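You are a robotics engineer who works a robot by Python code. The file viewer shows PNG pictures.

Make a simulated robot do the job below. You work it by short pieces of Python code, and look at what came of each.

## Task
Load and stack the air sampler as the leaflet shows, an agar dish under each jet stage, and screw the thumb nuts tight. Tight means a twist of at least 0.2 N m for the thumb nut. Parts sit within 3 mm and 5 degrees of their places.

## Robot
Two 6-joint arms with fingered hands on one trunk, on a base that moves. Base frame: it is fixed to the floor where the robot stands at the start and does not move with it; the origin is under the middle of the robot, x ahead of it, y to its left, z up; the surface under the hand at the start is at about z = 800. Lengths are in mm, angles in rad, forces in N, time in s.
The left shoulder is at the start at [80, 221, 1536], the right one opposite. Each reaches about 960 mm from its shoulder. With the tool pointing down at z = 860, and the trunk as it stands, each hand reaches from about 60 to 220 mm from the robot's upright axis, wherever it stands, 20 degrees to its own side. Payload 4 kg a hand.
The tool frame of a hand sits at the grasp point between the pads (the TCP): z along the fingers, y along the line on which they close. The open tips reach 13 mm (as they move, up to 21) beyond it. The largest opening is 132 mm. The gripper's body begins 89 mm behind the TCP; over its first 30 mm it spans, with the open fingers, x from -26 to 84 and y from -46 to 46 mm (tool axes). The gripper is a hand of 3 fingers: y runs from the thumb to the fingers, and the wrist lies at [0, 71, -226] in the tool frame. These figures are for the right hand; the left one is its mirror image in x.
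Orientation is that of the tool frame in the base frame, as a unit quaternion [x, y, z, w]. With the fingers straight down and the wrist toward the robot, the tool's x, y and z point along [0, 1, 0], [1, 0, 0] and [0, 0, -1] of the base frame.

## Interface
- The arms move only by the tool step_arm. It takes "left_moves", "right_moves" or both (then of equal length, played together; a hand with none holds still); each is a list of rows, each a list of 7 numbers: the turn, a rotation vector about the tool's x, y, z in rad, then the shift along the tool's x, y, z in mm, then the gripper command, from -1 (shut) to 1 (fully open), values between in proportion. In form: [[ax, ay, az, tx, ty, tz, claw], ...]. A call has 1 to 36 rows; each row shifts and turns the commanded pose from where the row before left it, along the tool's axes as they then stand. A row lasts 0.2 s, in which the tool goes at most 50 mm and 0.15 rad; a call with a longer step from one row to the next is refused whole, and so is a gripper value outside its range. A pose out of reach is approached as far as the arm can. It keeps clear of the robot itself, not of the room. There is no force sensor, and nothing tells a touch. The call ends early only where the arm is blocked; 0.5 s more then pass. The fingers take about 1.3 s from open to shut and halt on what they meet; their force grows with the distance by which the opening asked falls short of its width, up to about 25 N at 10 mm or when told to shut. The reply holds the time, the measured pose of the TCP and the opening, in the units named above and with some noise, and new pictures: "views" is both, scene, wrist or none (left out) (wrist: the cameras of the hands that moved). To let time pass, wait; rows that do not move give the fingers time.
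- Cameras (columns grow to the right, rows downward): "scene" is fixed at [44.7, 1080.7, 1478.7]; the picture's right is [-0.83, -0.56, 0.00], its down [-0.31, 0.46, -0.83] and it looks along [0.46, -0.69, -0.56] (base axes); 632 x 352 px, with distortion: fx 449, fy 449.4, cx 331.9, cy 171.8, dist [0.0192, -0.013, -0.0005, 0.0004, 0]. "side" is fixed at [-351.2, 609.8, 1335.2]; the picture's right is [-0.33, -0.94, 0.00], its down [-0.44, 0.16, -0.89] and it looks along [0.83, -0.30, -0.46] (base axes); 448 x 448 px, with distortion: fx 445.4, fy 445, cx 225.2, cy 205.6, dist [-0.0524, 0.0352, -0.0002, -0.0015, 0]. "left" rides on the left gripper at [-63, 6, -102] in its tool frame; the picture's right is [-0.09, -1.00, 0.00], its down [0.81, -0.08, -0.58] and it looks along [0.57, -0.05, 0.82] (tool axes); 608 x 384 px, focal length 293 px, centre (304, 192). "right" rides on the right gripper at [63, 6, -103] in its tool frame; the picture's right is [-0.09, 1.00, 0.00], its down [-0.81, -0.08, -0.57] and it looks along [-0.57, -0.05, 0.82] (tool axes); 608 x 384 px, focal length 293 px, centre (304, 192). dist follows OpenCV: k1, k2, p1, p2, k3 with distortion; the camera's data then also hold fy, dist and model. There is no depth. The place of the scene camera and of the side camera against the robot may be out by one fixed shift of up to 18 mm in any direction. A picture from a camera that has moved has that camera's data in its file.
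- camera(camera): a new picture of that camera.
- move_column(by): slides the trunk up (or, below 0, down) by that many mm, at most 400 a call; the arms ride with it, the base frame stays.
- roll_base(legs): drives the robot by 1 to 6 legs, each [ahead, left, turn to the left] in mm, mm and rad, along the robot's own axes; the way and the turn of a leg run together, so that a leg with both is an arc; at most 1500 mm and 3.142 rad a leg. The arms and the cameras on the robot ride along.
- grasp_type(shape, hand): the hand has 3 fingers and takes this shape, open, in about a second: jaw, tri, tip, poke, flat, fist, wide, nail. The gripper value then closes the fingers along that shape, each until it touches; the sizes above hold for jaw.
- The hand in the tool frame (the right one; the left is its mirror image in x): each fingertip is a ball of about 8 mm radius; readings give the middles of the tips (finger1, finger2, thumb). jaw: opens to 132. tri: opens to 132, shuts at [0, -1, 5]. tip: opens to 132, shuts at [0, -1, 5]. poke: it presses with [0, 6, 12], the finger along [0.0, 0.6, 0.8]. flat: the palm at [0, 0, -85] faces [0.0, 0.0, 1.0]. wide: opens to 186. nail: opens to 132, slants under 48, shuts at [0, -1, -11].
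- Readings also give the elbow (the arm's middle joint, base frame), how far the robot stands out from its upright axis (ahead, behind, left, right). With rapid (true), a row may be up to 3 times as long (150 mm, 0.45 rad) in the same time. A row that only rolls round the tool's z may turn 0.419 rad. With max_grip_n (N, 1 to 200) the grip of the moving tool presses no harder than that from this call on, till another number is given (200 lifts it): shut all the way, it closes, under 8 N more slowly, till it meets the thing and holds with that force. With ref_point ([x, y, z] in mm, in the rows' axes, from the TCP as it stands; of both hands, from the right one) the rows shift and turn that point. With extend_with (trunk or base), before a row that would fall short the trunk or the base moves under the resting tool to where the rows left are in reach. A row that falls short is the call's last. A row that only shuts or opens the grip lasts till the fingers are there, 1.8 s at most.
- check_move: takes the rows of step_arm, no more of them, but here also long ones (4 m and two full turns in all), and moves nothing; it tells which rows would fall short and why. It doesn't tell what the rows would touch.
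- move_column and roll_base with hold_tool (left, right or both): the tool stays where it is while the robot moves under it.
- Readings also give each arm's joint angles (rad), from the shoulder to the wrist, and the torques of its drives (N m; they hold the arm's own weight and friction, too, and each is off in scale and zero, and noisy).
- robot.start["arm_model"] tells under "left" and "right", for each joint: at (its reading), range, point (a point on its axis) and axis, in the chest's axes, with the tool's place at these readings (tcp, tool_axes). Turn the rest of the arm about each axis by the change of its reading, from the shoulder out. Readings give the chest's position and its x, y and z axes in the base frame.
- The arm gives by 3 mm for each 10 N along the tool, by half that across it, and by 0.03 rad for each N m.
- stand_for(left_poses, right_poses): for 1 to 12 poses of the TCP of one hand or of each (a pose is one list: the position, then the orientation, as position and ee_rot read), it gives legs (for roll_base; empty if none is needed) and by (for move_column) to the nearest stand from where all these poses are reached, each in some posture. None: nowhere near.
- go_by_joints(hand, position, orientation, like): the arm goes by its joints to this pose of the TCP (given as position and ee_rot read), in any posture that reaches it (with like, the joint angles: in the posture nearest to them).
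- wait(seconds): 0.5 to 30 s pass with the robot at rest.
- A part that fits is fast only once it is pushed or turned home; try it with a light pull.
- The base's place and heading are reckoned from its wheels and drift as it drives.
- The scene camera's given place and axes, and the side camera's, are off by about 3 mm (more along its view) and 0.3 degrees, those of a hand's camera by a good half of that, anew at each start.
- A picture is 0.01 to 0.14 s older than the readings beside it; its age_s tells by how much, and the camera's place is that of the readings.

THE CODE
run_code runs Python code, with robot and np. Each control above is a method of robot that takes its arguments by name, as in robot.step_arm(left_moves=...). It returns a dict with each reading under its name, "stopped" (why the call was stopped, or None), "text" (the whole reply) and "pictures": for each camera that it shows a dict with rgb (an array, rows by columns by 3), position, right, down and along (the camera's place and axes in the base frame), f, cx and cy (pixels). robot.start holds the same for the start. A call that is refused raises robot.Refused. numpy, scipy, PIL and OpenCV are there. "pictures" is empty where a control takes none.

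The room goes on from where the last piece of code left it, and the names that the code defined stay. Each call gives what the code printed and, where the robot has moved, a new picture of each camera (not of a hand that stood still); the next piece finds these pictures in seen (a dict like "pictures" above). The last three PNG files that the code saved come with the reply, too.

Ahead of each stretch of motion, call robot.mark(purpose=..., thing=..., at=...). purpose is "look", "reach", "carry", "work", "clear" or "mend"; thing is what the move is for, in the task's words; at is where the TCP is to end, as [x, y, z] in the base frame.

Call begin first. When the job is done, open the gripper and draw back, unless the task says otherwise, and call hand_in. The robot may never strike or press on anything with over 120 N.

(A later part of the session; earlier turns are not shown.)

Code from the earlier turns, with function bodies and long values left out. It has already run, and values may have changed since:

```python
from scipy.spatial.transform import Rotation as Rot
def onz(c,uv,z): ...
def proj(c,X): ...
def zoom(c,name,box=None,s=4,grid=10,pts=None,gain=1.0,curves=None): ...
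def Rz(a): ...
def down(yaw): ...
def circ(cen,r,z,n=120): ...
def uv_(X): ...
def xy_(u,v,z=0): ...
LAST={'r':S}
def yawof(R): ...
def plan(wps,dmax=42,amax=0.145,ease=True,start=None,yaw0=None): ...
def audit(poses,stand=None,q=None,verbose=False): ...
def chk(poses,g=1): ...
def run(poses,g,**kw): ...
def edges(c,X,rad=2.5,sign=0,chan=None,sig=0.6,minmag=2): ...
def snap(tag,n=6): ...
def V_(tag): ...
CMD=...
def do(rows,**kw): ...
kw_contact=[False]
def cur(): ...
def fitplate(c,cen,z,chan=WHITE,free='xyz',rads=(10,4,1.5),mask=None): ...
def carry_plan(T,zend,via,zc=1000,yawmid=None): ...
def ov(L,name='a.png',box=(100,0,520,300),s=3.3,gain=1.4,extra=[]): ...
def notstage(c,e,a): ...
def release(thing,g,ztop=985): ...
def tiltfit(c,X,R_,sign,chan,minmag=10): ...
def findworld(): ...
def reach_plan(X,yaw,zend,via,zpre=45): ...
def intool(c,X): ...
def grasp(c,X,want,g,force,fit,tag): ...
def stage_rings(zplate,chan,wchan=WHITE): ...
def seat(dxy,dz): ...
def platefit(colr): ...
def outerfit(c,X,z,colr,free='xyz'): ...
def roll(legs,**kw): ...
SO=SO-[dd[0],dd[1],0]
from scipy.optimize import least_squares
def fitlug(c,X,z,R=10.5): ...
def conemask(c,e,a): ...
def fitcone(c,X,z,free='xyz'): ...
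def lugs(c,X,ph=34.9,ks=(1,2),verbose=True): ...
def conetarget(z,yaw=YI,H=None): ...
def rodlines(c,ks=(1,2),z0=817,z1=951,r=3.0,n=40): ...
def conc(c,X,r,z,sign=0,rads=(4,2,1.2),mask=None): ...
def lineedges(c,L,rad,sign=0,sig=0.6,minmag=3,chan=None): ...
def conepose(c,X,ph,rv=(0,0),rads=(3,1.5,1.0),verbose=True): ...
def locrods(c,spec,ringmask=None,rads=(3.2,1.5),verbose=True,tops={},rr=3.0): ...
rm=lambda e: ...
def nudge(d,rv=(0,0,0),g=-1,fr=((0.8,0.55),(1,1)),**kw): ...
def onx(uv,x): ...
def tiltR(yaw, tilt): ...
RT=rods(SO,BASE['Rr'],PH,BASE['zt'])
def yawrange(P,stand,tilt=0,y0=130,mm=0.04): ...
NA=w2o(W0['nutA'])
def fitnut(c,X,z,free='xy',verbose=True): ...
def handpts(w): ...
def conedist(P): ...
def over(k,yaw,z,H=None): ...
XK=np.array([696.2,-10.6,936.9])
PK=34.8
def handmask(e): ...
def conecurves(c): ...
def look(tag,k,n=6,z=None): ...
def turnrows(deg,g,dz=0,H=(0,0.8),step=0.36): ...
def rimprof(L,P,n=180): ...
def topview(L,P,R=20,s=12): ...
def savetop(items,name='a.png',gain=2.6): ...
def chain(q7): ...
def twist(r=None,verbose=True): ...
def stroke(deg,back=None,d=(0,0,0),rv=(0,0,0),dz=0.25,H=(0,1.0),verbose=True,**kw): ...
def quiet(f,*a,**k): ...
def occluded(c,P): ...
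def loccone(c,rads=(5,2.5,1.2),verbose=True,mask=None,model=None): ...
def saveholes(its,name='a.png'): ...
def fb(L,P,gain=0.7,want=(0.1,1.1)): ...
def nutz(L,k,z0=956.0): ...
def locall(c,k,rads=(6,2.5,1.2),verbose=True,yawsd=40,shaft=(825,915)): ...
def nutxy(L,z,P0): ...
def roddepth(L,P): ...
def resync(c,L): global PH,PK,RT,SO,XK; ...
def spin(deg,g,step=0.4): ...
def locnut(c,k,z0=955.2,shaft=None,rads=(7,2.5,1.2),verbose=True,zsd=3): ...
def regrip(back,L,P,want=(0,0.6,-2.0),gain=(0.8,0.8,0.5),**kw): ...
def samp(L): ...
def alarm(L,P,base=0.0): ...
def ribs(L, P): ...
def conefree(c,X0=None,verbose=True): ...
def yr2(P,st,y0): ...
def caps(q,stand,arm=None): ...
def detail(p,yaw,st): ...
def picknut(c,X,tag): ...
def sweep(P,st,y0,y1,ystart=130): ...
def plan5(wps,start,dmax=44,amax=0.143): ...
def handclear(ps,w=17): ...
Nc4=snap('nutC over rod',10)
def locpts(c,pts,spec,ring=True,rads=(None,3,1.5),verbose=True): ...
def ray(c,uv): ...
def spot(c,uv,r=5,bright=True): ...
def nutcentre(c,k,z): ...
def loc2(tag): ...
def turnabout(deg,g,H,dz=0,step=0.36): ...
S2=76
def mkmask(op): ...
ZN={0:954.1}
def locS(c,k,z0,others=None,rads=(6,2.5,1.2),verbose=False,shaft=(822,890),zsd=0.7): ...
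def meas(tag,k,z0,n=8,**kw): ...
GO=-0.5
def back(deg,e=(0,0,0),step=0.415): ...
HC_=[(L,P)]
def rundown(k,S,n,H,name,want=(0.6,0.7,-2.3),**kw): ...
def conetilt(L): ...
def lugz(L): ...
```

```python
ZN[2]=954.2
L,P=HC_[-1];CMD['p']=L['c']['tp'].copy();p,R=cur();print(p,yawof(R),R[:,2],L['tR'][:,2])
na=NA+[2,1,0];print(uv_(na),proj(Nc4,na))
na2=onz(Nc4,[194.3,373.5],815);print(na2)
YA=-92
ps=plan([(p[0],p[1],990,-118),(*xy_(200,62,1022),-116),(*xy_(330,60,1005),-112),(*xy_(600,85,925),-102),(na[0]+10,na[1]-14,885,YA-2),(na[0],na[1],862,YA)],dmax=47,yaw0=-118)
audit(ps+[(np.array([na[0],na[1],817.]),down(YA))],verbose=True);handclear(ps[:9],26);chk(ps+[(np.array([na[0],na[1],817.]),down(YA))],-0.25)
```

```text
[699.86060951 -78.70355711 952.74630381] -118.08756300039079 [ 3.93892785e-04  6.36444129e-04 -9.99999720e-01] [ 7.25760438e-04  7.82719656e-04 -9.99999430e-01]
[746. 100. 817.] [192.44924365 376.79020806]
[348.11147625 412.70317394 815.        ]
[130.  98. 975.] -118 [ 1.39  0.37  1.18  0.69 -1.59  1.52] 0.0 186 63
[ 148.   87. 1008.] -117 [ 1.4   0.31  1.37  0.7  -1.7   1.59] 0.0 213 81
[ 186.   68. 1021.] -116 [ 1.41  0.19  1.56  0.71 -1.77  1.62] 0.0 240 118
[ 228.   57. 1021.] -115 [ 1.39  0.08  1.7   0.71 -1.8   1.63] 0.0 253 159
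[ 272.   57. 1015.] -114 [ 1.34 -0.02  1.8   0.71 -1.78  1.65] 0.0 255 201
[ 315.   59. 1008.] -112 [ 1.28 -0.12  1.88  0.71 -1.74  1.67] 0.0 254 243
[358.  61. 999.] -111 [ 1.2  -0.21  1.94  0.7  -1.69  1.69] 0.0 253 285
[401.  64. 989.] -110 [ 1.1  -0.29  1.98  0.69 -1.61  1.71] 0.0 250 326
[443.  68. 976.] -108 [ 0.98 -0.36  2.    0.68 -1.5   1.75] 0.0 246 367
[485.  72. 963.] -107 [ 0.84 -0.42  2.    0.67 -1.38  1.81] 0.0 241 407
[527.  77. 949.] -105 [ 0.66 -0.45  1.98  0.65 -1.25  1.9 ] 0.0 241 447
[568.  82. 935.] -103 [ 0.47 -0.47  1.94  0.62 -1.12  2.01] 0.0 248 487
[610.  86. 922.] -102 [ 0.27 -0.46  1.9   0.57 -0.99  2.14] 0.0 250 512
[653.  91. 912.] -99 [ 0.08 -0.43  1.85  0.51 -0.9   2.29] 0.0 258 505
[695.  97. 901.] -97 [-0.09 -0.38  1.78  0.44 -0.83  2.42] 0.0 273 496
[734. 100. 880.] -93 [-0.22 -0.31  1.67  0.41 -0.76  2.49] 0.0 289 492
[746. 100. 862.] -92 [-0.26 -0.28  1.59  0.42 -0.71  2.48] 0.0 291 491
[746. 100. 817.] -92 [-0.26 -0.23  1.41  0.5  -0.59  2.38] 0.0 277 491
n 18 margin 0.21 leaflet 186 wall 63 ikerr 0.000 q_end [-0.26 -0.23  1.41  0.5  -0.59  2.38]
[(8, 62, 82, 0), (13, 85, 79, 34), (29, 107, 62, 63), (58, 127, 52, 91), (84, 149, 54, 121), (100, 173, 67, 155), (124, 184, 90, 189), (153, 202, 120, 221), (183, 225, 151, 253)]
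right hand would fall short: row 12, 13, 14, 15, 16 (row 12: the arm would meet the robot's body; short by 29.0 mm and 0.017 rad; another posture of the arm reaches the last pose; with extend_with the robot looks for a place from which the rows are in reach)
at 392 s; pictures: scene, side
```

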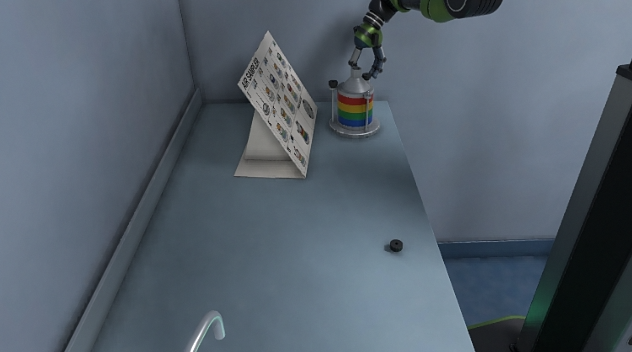

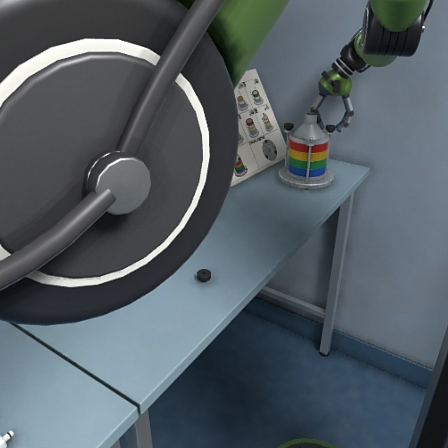

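```python
ps=plan([(p[0],p[1],992,-118),(*xy_(200,108,1026),-116),(*xy_(335,140,1000),-111),(*xy_(480,175,938),-104),(*xy_(625,160,898),-97),(*xy_(725,115,880),YA-1),(na[0],na[1],862,YA)],dmax=47,yaw0=-118)
audit(ps+[(np.array([na[0],na[1],817.]),down(YA))],verbose=True);handclear(ps[:9],26);chk(ps+[(np.array([na[0],na[1],817.]),down(YA))],-0.25)
```

```text
[130.  98. 975.] -118 [ 1.39  0.37  1.18  0.69 -1.59  1.52] 0.0 186 63
[ 149.  100. 1012.] -117 [ 1.37  0.32  1.36  0.7  -1.68  1.61] 0.0 203 81
[ 191.  106. 1025.] -116 [ 1.32  0.23  1.53  0.7  -1.72  1.68] 0.0 209 123
[ 235.  115. 1023.] -115 [ 1.26  0.14  1.64  0.7  -1.71  1.72] 0.0 204 166
[ 278.  126. 1015.] -113 [ 1.18  0.06  1.71  0.7  -1.68  1.76] 0.0 196 207
[ 320.  136. 1004.] -112 [ 1.09 -0.01  1.76  0.69 -1.62  1.79] 0.0 186 248
[362. 147. 991.] -110 [ 1.   -0.06  1.78  0.68 -1.55  1.82] 0.0 175 288
[402. 158. 973.] -108 [ 0.89 -0.11  1.77  0.67 -1.47  1.84] 0.0 161 325
[441. 169. 954.] -106 [ 0.78 -0.13  1.74  0.66 -1.38  1.87] 0.0 148 363
[482. 175. 937.] -104 [ 0.66 -0.16  1.72  0.65 -1.29  1.9 ] 0.0 140 402
[525. 176. 924.] -102 [ 0.54 -0.19  1.7   0.64 -1.2   1.95] 0.0 151 422
[569. 172. 912.] -100 [ 0.41 -0.21  1.69  0.62 -1.11  2.01] 0.0 159 424
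[612. 164. 901.] -98 [ 0.27 -0.24  1.68  0.6  -1.03  2.08] 0.0 178 431
[654. 150. 893.] -96 [ 0.12 -0.26  1.67  0.56 -0.94  2.18] 0.0 207 443
[695. 132. 888.] -94 [-0.04 -0.28  1.67  0.5  -0.86  2.3 ] 0.0 244 460
[732. 110. 876.] -93 [-0.19 -0.28  1.64  0.44 -0.77  2.44] 0.0 280 480
[746. 100. 862.] -92 [-0.26 -0.28  1.59  0.42 -0.71  2.48] 0.0 291 491
[746. 100. 817.] -92 [-0.26 -0.23  1.41  0.5  -0.59  2.38] 0.0 277 491
n 18 margin 0.28 leaflet 141 wall 63 ikerr 0.000 q_end [-0.26 -0.23  1.41  0.5  -0.59  2.38]
[(8, 62, 83, 0), (8, 77, 81, 37), (18, 82, 64, 59), (29, 93, 48, 84), (52, 108, 43, 113), (76, 127, 47, 145), (100, 152, 71, 181), (125, 170, 101, 217), (156, 196, 136, 252)]
every row is in reach
at 392 s; pictures: scene, side
```

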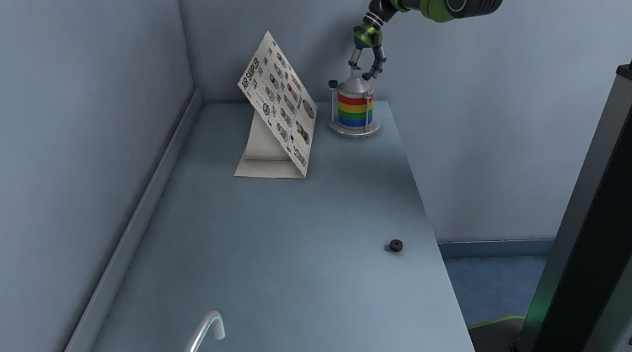

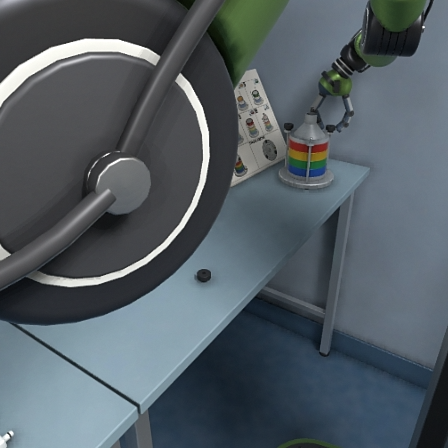

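```python
ps=plan([(p[0],p[1]-2,1008,-118),(*xy_(195,95,1038),-116),(*xy_(335,138,1005),-111),(*xy_(480,175,938),-104),(*xy_(625,160,898),-97),(*xy_(725,115,880),YA-1),(na[0],na[1],862,YA)],dmax=47,yaw0=-118)
audit(ps);handclear(ps[:7],26);chk(ps,-0.25)
kw_contact[0]=False
robot.mark(purpose='reach',thing='thumb nut',at=[float(na[0]),float(na[1]),817.0])
run(ps,[GO]*5+[-0.25]*(len(ps)-5))
Na1=snap('over nutA',8)
s=spot(Na1,proj(Na1,np.r_[na[:2],818.2]),14,False);print(s,proj(Na1,np.r_[na[:2],818.2]))
zoom(Na1,'a.png',(240,70,370,180),8,10,gain=2.2)
```

```text
n 17 margin 0.24 leaflet 141 wall 62 ikerr 0.000 q_end [-0.26 -0.28  1.59  0.42 -0.71  2.48]
[(9, 64, 84, 0), (23, 88, 95, 44), (28, 97, 78, 68), (37, 104, 61, 86), (51, 113, 51, 111), (76, 126, 48, 139), (96, 148, 68, 173)]
every row is in reach
t 396.5 stop None p [346.1 424.  861.9] yaw -92.18 z [ 0. -0. -1.] w 48.3 tips [[11.6, 31.9, 5.9], [-12.3, 32.9, 5.5], [0.4, -34.4, 3.5]] 
 q [-0.243, -0.281, 0.0, 1.593, 0.436, -0.709, 2.456] tq [0.5, 4.26, 1.59, 6.4, 0.28, 0.27, -0.03] chest [7.7, 215.5, 1581.5]
 meas-cmd [ 3.3  1.4 -0.1] [ 0.     -0.     -0.0031]
tcp est [344.6 422.6 861.2] z [ 6.e-04  6.e-04 -1.e+00] yaw -92.16
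[300.49352061 136.33689665] [304.11792742 133.30476747]
at 396 s; pictures: scene, right, side, a.png
```

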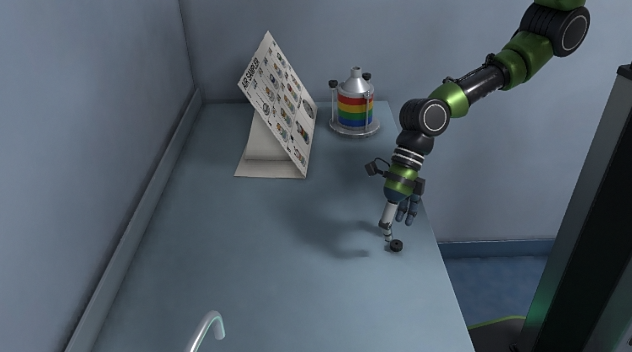

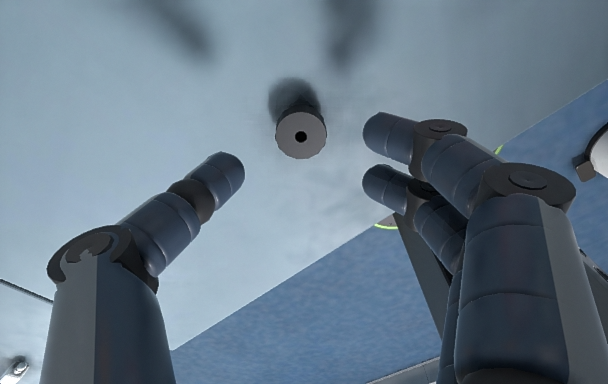

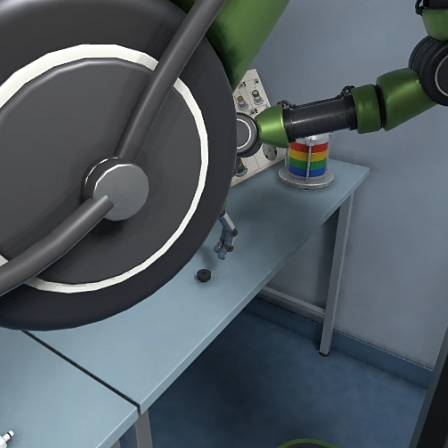

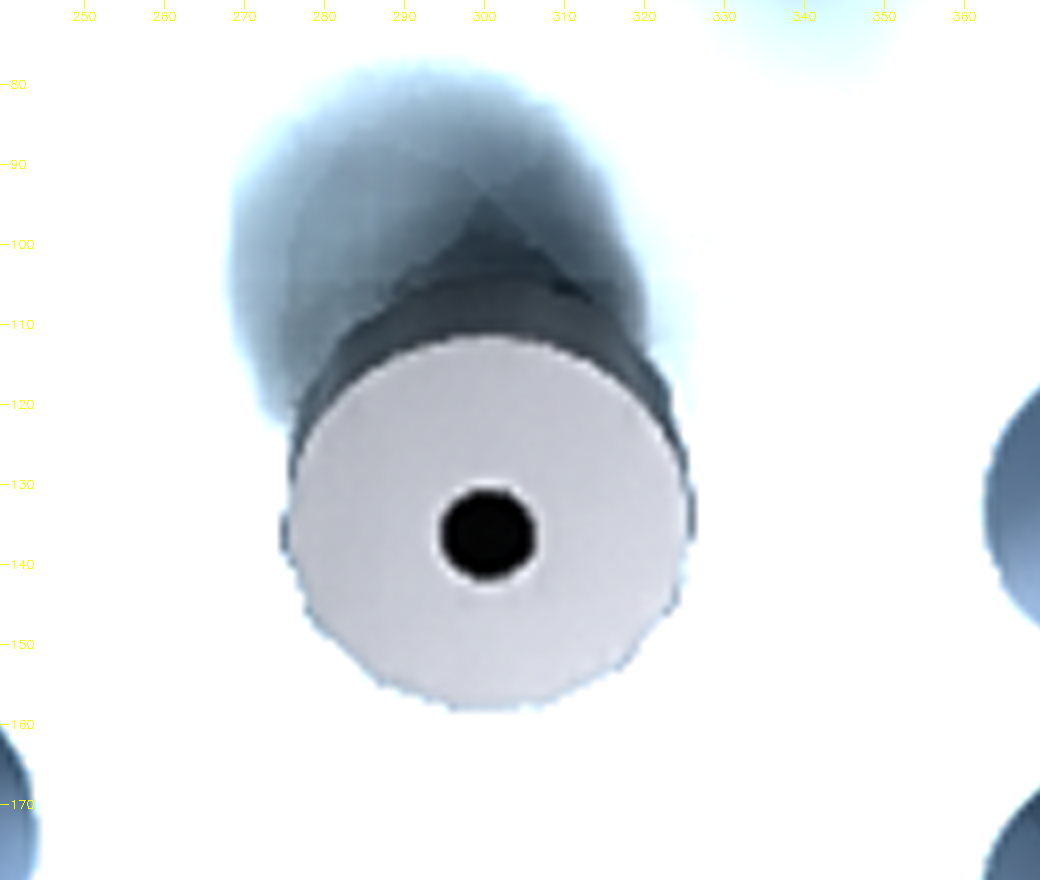

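```python
Xn=fitnut(Na1,onz(Na1,s,817.8),817.8)
Na3,Xn=picknut(Na1,Xn,'nutA')
HN=intool(Na3,Xn);HN=HN+np.array([0.6,0,-1.])*(0.4-HN[0])/0.6*0.7;print(HN)
Y1=-88
CMD['p']=Na3['tp'].copy();p,R=cur();T=over(1,Y1,978)
ps=plan([(p[0],p[1],p[2]+28,YA),(*xy_(690,135,885),YA),(*xy_(560,172,925),-92),(*xy_(420,155,968),-92),(*xy_(290,112,988),-90),(*T,Y1)],dmax=45,yaw0=YA)
audit(ps,verbose=True);handclear(ps[-6:]);chk(ps,-1)
```

```text
hole [341.06 424.79   3.2  817.8 ] 0.07 180 rim [341.08 424.75  13.64 817.8 ] 0.11 174 in tool [-3.67 -2.04 43.45]
t 397.5 stop None p [341.5 426.7 816.4] yaw -92.06 z [ 0.     0.002 -1.   ] w 48.3 tips [[11.6, 31.9, 5.9], [-12.3, 32.9, 5.5], [0.4, -34.4, 3.5]] 
 q [-0.26, -0.229, 0.0, 1.41, 0.503, -0.585, 2.381] tq [0.18, 5.16, 0.66, 5.86, 0.38, 0.35, -0.07] chest [7.6, 215.5, 1581.5]
 meas-cmd [ 1.8  0.5 -1.1] [ 0.002  -0.     -0.0003]
tcp est [340.5 425.7 817.2] z [-1.0e-04  1.2e-03 -1.0e+00] yaw -92.10
hole [340.8  424.9    3.26 817.8 ] 0.0 180 rim [340.81 424.88  13.68 817.8 ] 0.09 175 in tool [ 0.33  0.78 -0.61]
t 399.8 stop None p [341.4 426.6 816.4] yaw -92.06 z [-0.002  0.002 -1.   ] w 18.0 tips [[12.1, 17.1, 6.1], [-12.0, 18.7, 4.7], [-0.2, -15.8, 4.0]] 
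 q [-0.26, -0.229, 0.0, 1.41, 0.503, -0.585, 2.381] tq [0.41, 5.12, 0.59, 6.9, 0.35, 0.44, -0.01] chest [7.6, 215.5, 1581.5]
 meas-cmd [ 1.2  0.3 -0.8] [ 0.0015  0.002  -0.0002]
tcp est [340.4 425.6 817.2] z [-0.0014  0.0012 -1.    ] yaw -92.11
hole [340.19 422.82   3.31 817.8 ] 0.05 180 rim [340.17 422.92  13.83 817.8 ] 0.15 165 in tool [-0.13  2.79 -0.6 ]
hole px [310.70751046 173.183663  ]
[ 0.23962297  2.79096383 -1.21874124]
[750.  99. 840.] -92 [-0.26 -0.25  1.5   0.45 -0.65  2.44] 0.0 287 491
[726. 115. 869.] -92 [-0.16 -0.28  1.61  0.48 -0.77  2.36] 0.0 270 476
[689. 135. 885.] -92 [ 0.   -0.27  1.65  0.55 -0.89  2.22] 0.0 238 455
[650. 151. 900.] -92 [ 0.15 -0.25  1.69  0.59 -1.01  2.09] 0.0 207 439
[609. 164. 911.] -92 [ 0.3  -0.23  1.7   0.63 -1.13  1.98] 0.0 179 426
[566. 171. 923.] -92 [ 0.44 -0.2   1.71  0.66 -1.24  1.89] 0.0 161 419
[524. 172. 937.] -92 [ 0.57 -0.17  1.73  0.67 -1.36  1.81] 0.0 158 418
[482. 168. 951.] -92 [ 0.69 -0.14  1.74  0.68 -1.47  1.74] 0.0 159 391
[440. 160. 963.] -92 [ 0.81 -0.11  1.74  0.69 -1.58  1.67] 0.0 165 349
[397. 148. 973.] -92 [ 0.93 -0.06  1.73  0.7  -1.67  1.59] 0.0 175 307
[356. 134. 981.] -91 [ 1.04 -0.01  1.7   0.7  -1.76  1.52] 0.0 189 265
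[314. 119. 987.] -91 [ 1.14  0.05  1.65  0.69 -1.84  1.43] 0.0 201 223
[271. 109. 985.] -89 [ 1.22  0.13  1.54  0.68 -1.89  1.34] 0.0 205 178
[250. 107. 978.] -88 [ 1.24  0.18  1.45  0.66 -1.89  1.27] 0.0 201 156
n 14 margin 0.11 leaflet 159 wall 157 ikerr 0.000 q_end [ 1.24  0.18  1.45  0.66 -1.89  1.27]
[(158, 204, 138, 252), (120, 170, 99, 212), (88, 141, 61, 173), (63, 119, 33, 132), (35, 98, 12, 90), (20, 87, 3, 68)]
every row is in reach
at 400 s; pictures: scene, right, side
```

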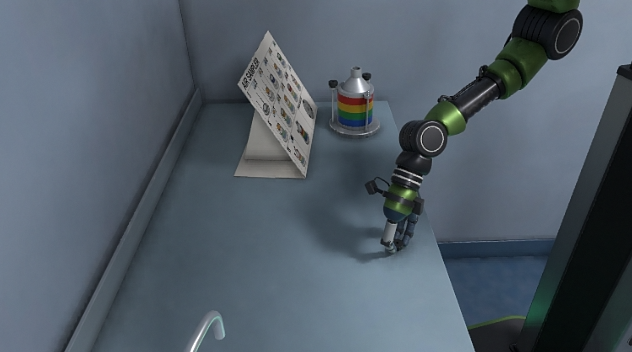

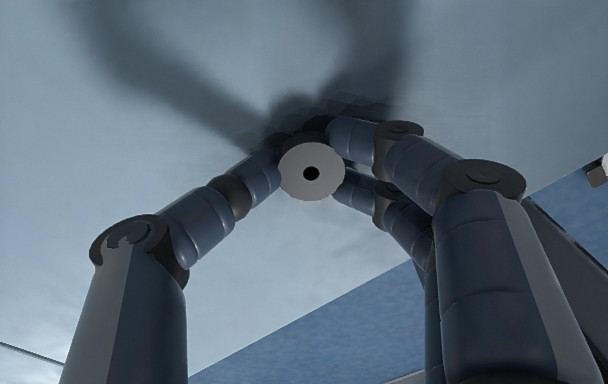

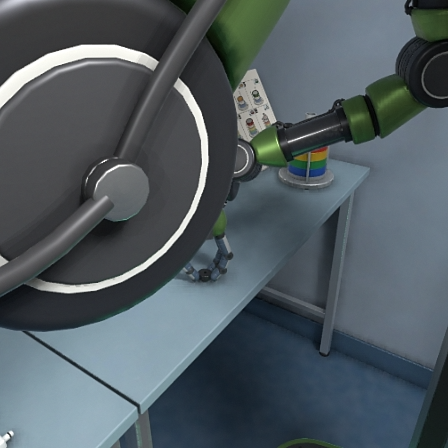

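```python
def nutfull(c,X,R=13.45):
    x=np.r_[X,0,0];Rm=lambda x:Rot.from_rotvec([x[3]*1e-3,x[4]*1e-3,0]).as_matrix()
    for rad in (3,1.5,1):
        E=[]
        for r,sg in ((R,0),(3.28,1)):
            e,ok=edges(c,circ([0,0],r,0,180)@Rm(x).T+x[:3],rad,sign=sg,minmag=8,sig=0.5);E.append((r,ray(c,e[ok])))
        def f(x):
            R_=Rm(x);o=R_.T@(c['position']-x[:3]);out=[]
            for r,e in E:
                d=e@R_;P=o+d*(-o[2]/d[:,2])[:,None];out.append((np.hypot(P[:,0],P[:,1])-r)*(1 if r>5 else 0.3))
            return np.concatenate(out)
        s=least_squares(f,x,loss='cauchy',f_scale=0.1);x=s.x
    print(c['tag'],'in tool',intool(c,x[:3]).round(2),'normal in tool',(c['tR'].T@Rm(x)[:,2]).round(3),'res %.3f'%np.median(np.abs(s.fun)))
for t,H in (('nutA down',(0.3,0.8,-0.6)),('nutA gripped',HN),('nutC over rod',(0.4,2.05,-1.07)),('nutC on thread',(0.7,2.0,-1.07)),('C b1',(0.69,0.75,-2.85))):
    c=V_(t);nutfull(c,c['tp']+c['tR']@np.array(H))
a=np.concatenate([np.asarray(V_(t)['rgb'])[105:215,230:390] for t in ('nutA down','nutA gripped')],1);zoom({'rgb':a},'a.png',None,4.5,0,gain=1.5)
```

```text
nutA down in tool [ 1.7   0.89 -2.87] normal in tool [-0.019 -0.    -1.   ] res 0.030
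nutA gripped in tool [ 1.39  2.87 -3.03] normal in tool [ 0.012  0.044 -0.999] res 0.018
nutC over rod in tool [ 1.43  2.12 -2.73] normal in tool [-0.021  0.016 -1.   ] res 0.017
nutC on thread in tool [ 1.76  2.06 -2.78] normal in tool [-0.016  0.003 -1.   ] res 0.019
C b1 in tool [ 1.35  0.82 -3.86] normal in tool [-0.018 -0.005 -1.   ] res 0.029
at 400 s; pictures: a.png
```

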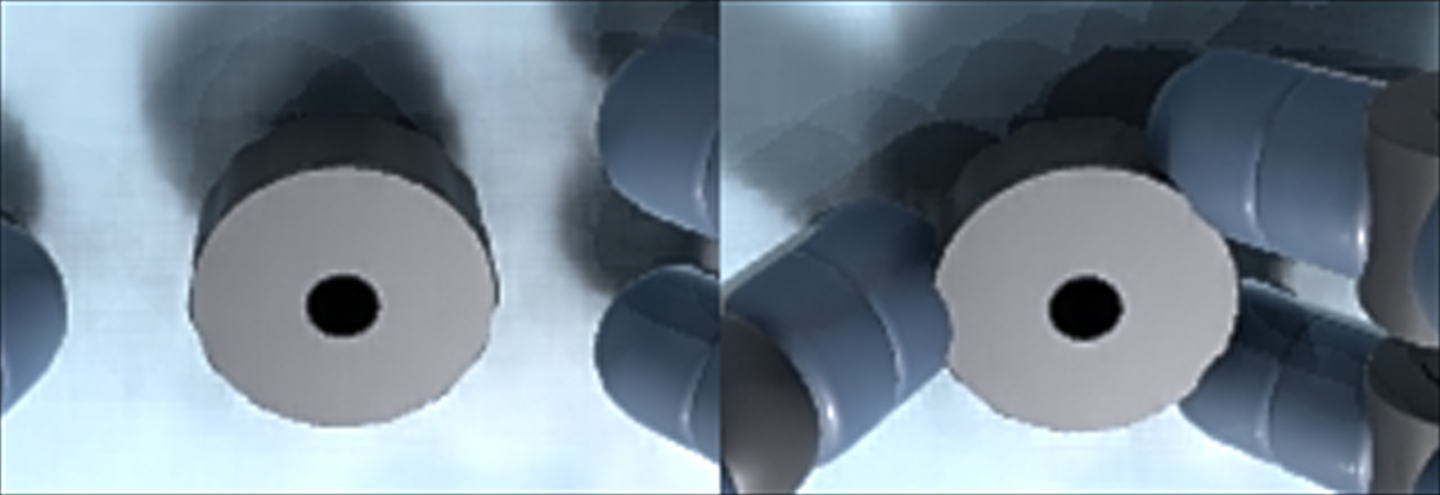

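```python
robot.mark(purpose='carry',thing='thumb nut',at=[float(T[0]),float(T[1]),956.0])
run(ps,-1)
Na4=snap('nutA over rod',10);nutfull(Na4,Na4['tp']+Na4['tR']@HN)
HM=mkmask(False)
zoom(Na4,'a.png',None,2,20,gain=1.5,curves=conecurves(Na4)+[proj(Na4,l) for l in rodlines(Na4,(1,))])
```

```text
t 403.2 stop None p [638.9  23.7 978.5] yaw -88.05 z [-0.0021  0.004  -1.    ] w 16.2 tips [[12.1, 17.1, 6.1], [-12.0, 18.7, 4.7], [-0.3, -16.6, 4.8]] 
 q [1.253, 0.183, 0.0, 1.452, 0.668, -1.899, 1.271] tq [-0.9, 13.88, 1.15, 6.99, 0.35, -0.15, 0.16] chest [9.1, 214.0, 1582.2]
 meas-cmd [ 0.9 -0.5  0.5] [ 0.004   0.0021 -0.0009]
tcp est [637.6  23.  978.7] z [-0.0016  0.0042 -1.    ] yaw -88.10
nutA over rod in tool [ 1.76  2.42 -3.  ] normal in tool [ 0.011  0.054 -0.998] res 0.017
at 403 s; pictures: scene, right, side, a.png
```

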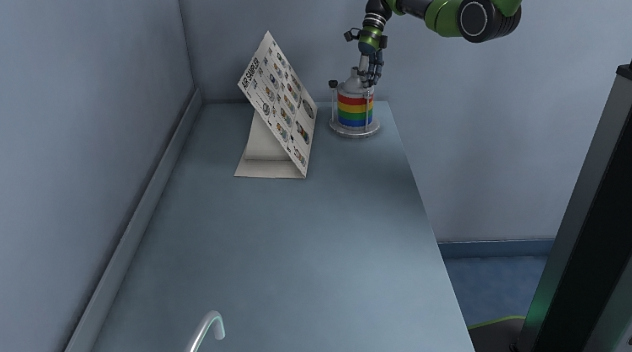

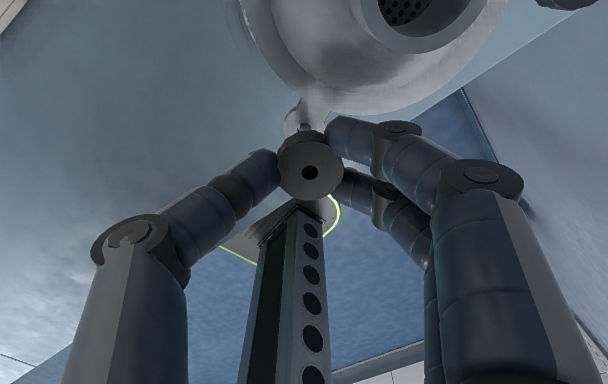

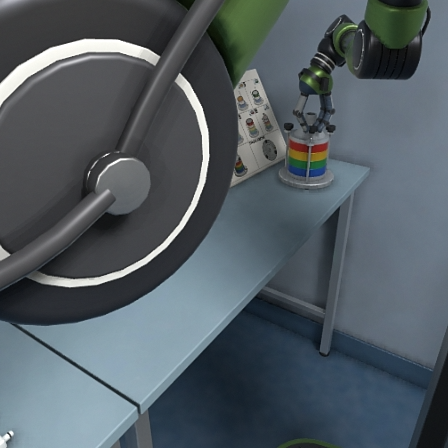

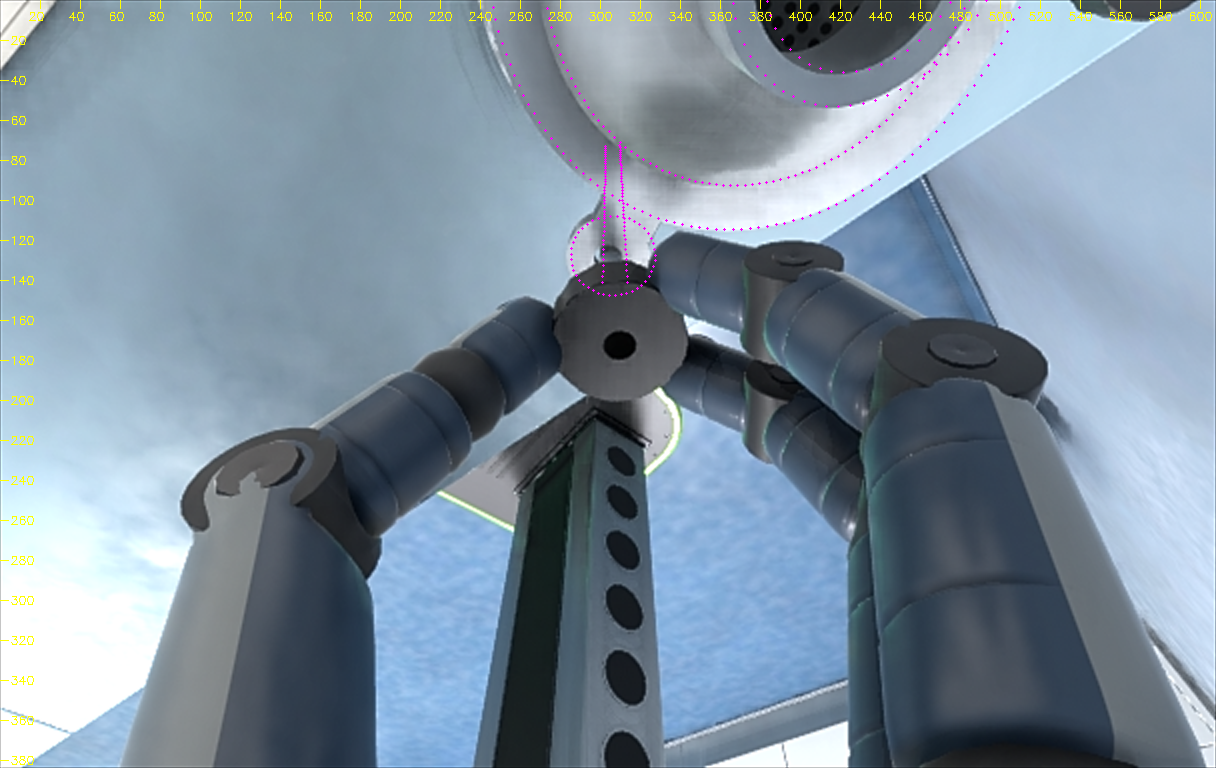

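```python
print(XK,PK);XK=np.array([699.38,-10.72,937.0])
HN=np.array([0.9,2.4,-1.7])
La=loccone(Na4);Xn=fitnut(La,La['tp']+La['tR']@HN,La['tp'][2]-HN[2]);print('nut top-rod',(Xn-RT[1]).round(2))
zoom(La,'a.png',(270,95,345,160),14,10,gain=1.5,curves=conecurves(La)+[proj(La,circ(RT[1],3,937,40)),proj(La,circ(RT[1],3,943,40))])
zoom(La,'b.png',(230,0,608,200),3.2,20,gain=1.5,curves=conecurves(La)+[proj(La,circ(RT[2],13.4,954.2)),proj(La,circ(RT[2],13.8,943.2))])
```

```text
[699.46528899 -11.12565121 936.9       ] 31.447837141188828
corr [ 0.15 -0.84  0.07  0.91 -1.75 -2.37] n [94, 91, 45, 46, 26] med [0.03, 0.07, 0.02, 0.02, 0.06] tcp [637.77  22.13 978.8 ]
hole [638.83  19.81   3.3  980.5 ] 0.05 180 rim [638.88  20.06  13.77 980.5 ] 0.16 153 in tool [ 0.99  2.34 -1.72]
nut top-rod [ 0.5  -1.57 29.31]
at 403 s; pictures: a.png, b.png
```

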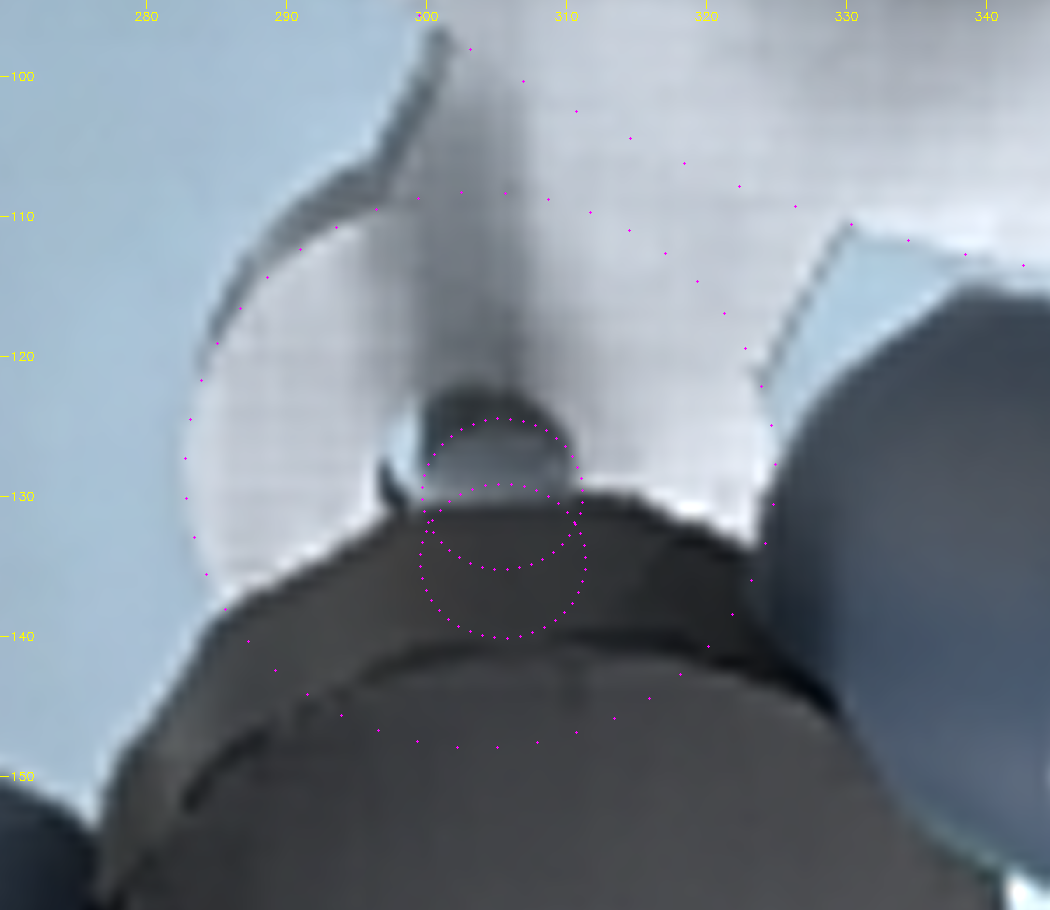

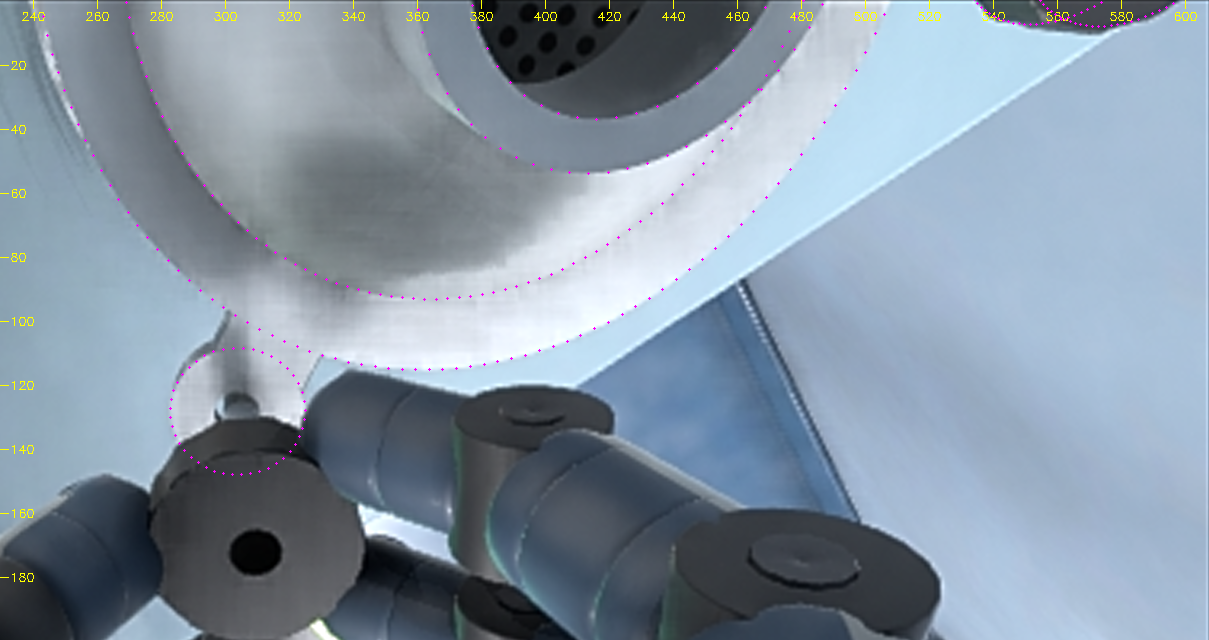

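```python
kw_contact[0]=True
def look1(tag):
    c=snap(tag,8);L=loccone(c);L['c']=c;X=fitnut(L,L['tp']+L['tR']@HN,L['tp'][2]-HN[2]);print('top-rod',(X-RT[1]).round(2),proj(L,X).round(1));nutfull(L,X);return L,X
nudge([0,0.75,-11.0])
La,Xn=look1('nutA at tip')
```

```text
t 404.2 stop None p [639.8  23.9 966.2] yaw -88.05 z [-0.002  0.002 -1.   ] w 16.2 tips [[12.1, 17.1, 6.1], [-12.0, 18.7, 4.7], [-0.3, -16.6, 4.8]] 
 q [1.25, 0.185, 0.0, 1.415, 0.661, -1.869, 1.251] tq [0.03, 14.06, 0.73, 6.63, 0.61, -0.11, 0.04] chest [9.1, 214.0, 1582.2]
 meas-cmd [ 1.6 -0.9 -0.9] [ 0.001   0.0015 -0.0007]
tcp est [638.2  23.2 966.8] z [-4.0e-04  1.6e-03 -1.0e+00] yaw -88.16
corr [-0.61 -0.08  0.53  0.51 -1.61 -0.91] n [79, 101, 45, 45, 14] med [0.05, 0.05, 0.02, 0.03, 0.19] tcp [637.63  23.15 967.37]
hole [638.69  20.84   3.3  969.07] 0.05 180 rim [638.72  21.03  13.74 969.07] 0.15 151 in tool [ 0.99  2.34 -1.7 ]
top-rod [ 0.36 -0.54 17.88] [309.4 172.3]
nutA at tip in tool [ 1.71  2.43 -2.89] normal in tool [ 0.012  0.046 -0.999] res 0.017
at 404 s; pictures: scene, right, side
```

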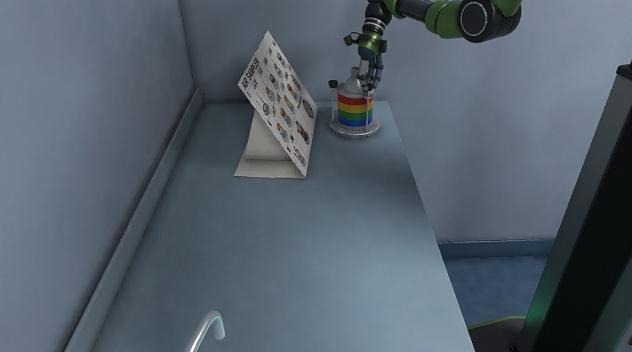

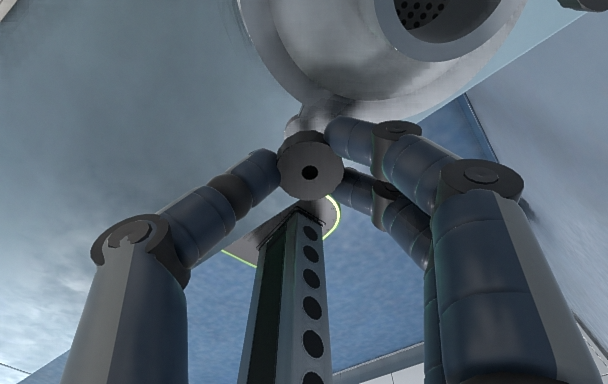

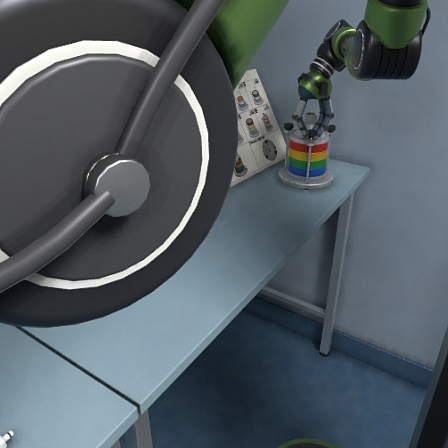

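```python
nudge([0,0.1,-11.7],fr=((1,0.3),(1,0.7),(1,1)))
La,Xn=look1('nutA on thread');twist()
savetop([(La,Xn)],gain=1.8)
```

```text
t 405.1 stop None p [638.   24.8 956.1] yaw -88.05 z [-0.002  0.002 -1.   ] w 16.2 tips [[12.1, 17.1, 6.1], [-12.0, 18.7, 4.7], [-0.3, -16.6, 4.8]] 
 q [1.25, 0.187, 0.0, 1.381, 0.654, -1.841, 1.23] tq [-0.01, 13.9, 1.69, 7.05, 0.44, 0.07, -0.01] chest [9.2, 214.1, 1582.2]
 meas-cmd [-0.2 -0.1  0.7] [ 0.001   0.0015 -0.0007]
tcp est [637.3  23.6 956.1] z [-5.0e-04  2.6e-03 -1.0e+00] yaw -88.08
corr [-0.28 -0.17 -0.2   0.31 -1.48 -0.02] n [60, 106, 45, 50] med [0.08, 0.04, 0.02, 0.02] tcp [637.05  23.47 955.91]
hole [638.09  21.49   3.24 957.61] 0.05 180 rim [638.12  21.43  13.54 957.61] 0.07 148 in tool [ 0.98  2.01 -1.71]
top-rod [-0.24  0.11  6.42] [308.6 172.4]
nutA on thread in tool [ 1.37  2.07 -2.33] normal in tool [-0.003  0.004 -1.   ] res 0.023
dtau [ 0.17 -0.32 -0.08] M [ 0.25 -0.14 -0.22] weights [0.14 0.38 1.01] twist -0.18 Fx~-0.6
at 405 s; pictures: scene, right, side, a.png
```

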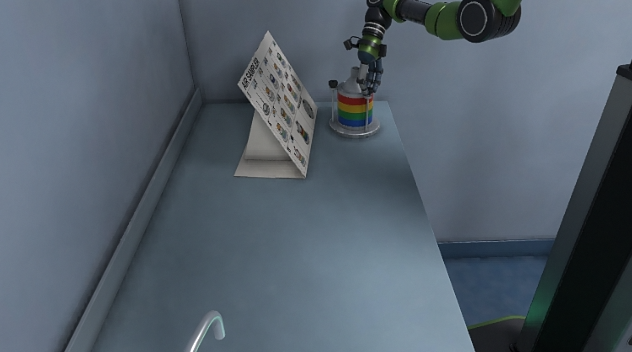

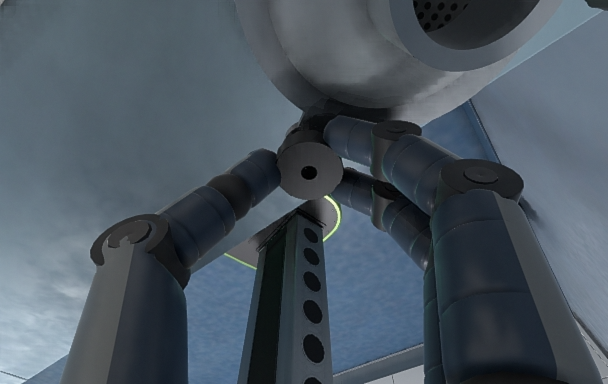

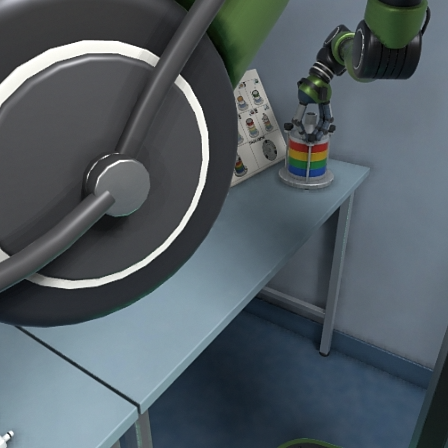

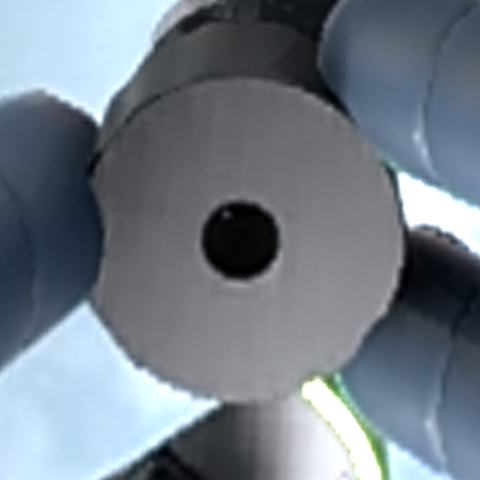

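```python
def meas(tag,k,z0,n=8,**kw):
    c=quiet(snap,tag,n);r=LAST['r']
    if np.hypot(*(c['position']-SO)[:2])<62: L,P=locnut(c,k,z0,None,verbose=False,zsd=0.7);L['c']=c
    else: L,P=locS(c,k,z0,**kw)
    print(tag,'t %.1f z %.2f'%(r['time'],P[2]),'depth %.2f'%roddepth(L,P)[0],'tool',intool(L,P).round(2),'twist %.2f'%twist(r,False),'yaw %.1f lag %.2f sampler %.2f'%(yawof(c['tR']),(yawof(c['tR'])-yawof(CMD['R'])+180)%360-180,samp(L)),(c['tp']-L['tp']).round(1),'tips',np.array(r['right_fingertips'])[:,1].tolist(),r['stopped'] or '')
    return L,P
HM=mkmask(True)
print(LAST['r']["right joints allow a turn about the tool's z of"])
S1=91
rows=[[0,0,0,0,0,0.6,-1]]+turnabout(S1,-1,(1.0,2.0),0.2,step=0.4)
e=np.array([1.0-0.6,2.0-0.7,0])+Rz(np.radians(S1))@[1.0,2.0,0]-[1.0,2.0,0]
e=Rz(np.radians(S1))@np.array([1.0,2.0,0])-[0.6,0.7,0];print(e)
print(robot.check_move(right_moves=rows)['text'].split('\n')[0])
robot.mark(purpose='work',thing='thumb nut',at=[float(v) for v in CMD['p']])
quiet(do,rows+back(S1,e),views='none')
HA_=[meas('A b1',1,957.5)]
L,P=HA_[-1];zoom(L,'a.png',(150,0,550,260),3,20,gain=1.4,curves=conecurves(L)+[proj(L,circ(P,13.35,P[2]))])
```

```text
[1.745, -0.349]
[-2.6171478   0.26494288  0.        ]
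every row is in reach
A b1 t 408.4 z 957.81 depth 5.01 tool [-0.33  2.03 -2.67] twist -0.33 yaw -88.1 lag -0.08 sampler -0.09 [0.3 1.2 0.8] tips [25.8, 24.3, -26.6]
at 408 s; pictures: scene, right, side, a.png
```

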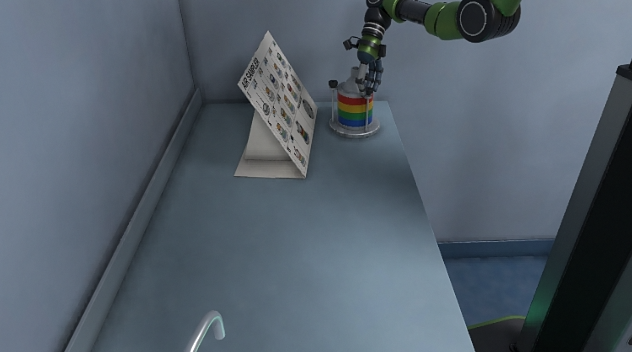

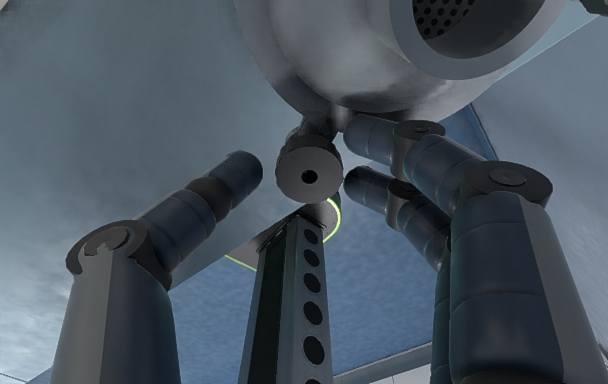

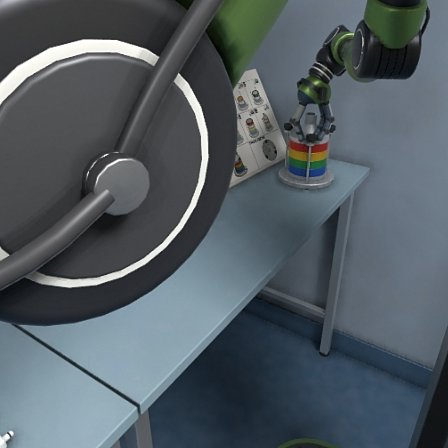

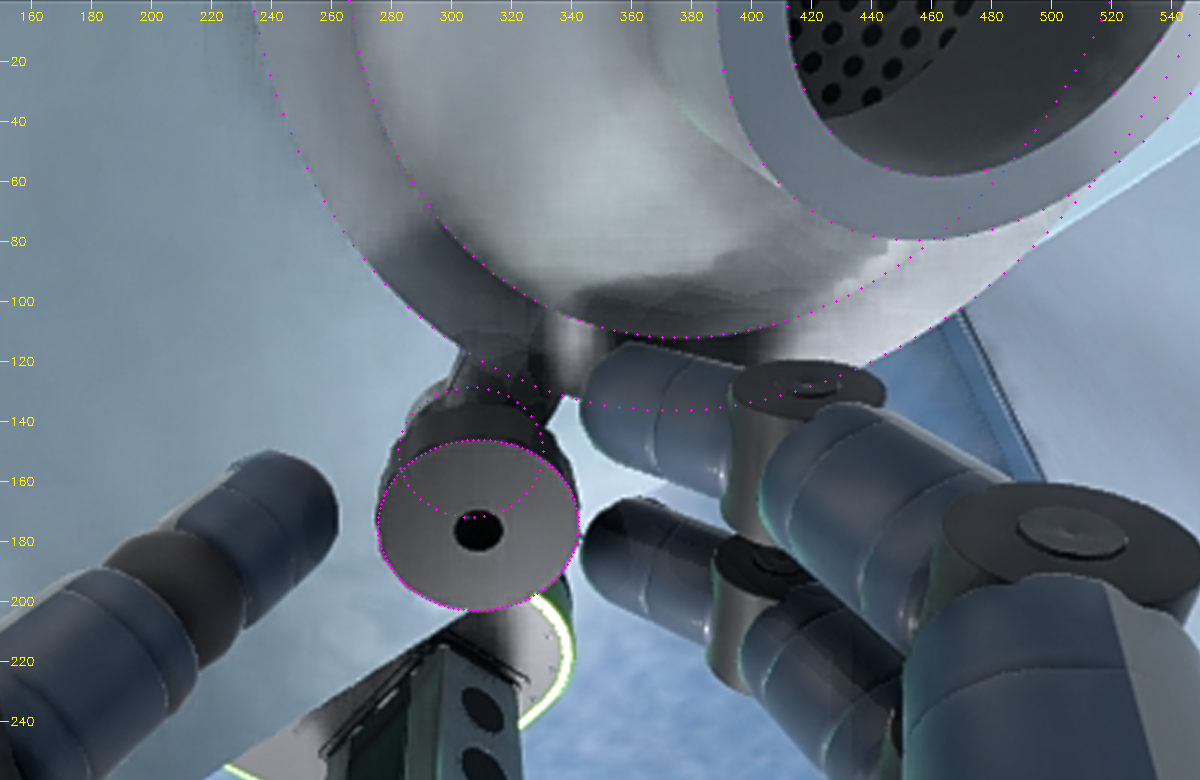

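```python
rundown(1,S1,7,HA_,'A')
```

```text
A b2 t 413.3 z 957.60 depth 4.94 tool [-0.05 -0.41 -2.66] twist -0.13 yaw -88.2 lag -0.21 sampler -0.21 [ 0.3  0.6 -0.3] tips [25.8, 24.3, -25.2] 
A b3 t 417.4 z 957.37 depth 6.31 tool [ 0.7   1.18 -2.02] twist -0.26 yaw -88.1 lag -0.07 sampler -0.04 [ 0.7  1.2 -0. ] tips [24.2, 24.3, -25.7] 
A b4 t 421.7 z 957.09 depth 5.84 tool [ 0.35  1.03 -1.93] twist -0.39 yaw -88.4 lag -0.35 sampler 0.02 [-1.4  0.8 -0.2] tips [25.3, 25.2, -24.5] 
A b5 t 425.6 z 956.87 depth 5.78 tool [ 0.92  0.61 -2.56] twist -0.17 yaw -88.1 lag -0.09 sampler -0.06 [-0.1  0.1  0. ] tips [23.4, 25.2, -25.8] 
A b6 t 429.5 z 956.63 depth 5.36 tool [ 0.93  0.79 -1.73] twist -0.17 yaw -88.3 lag -0.26 sampler -0.25 [-0.1  0.  -0.1] tips [23.4, 25.4, -26.0] 
A b7 t 433.4 z 956.42 depth 5.14 tool [ 0.54  0.9  -2.21] twist -0.33 yaw -88.2 lag -0.23 sampler -0.08 [-0.9  0.6 -0.1] tips [23.4, 24.2, -25.0] 
A b8 t 437.3 z 956.19 depth 4.35 tool [ 0.89  0.99 -2.1 ] twist -0.26 yaw -88.2 lag -0.15 sampler -0.01 [-0.4  0.7 -0.1] tips [23.4, 24.7, -25.7]
at 437 s; pictures: scene, side
```

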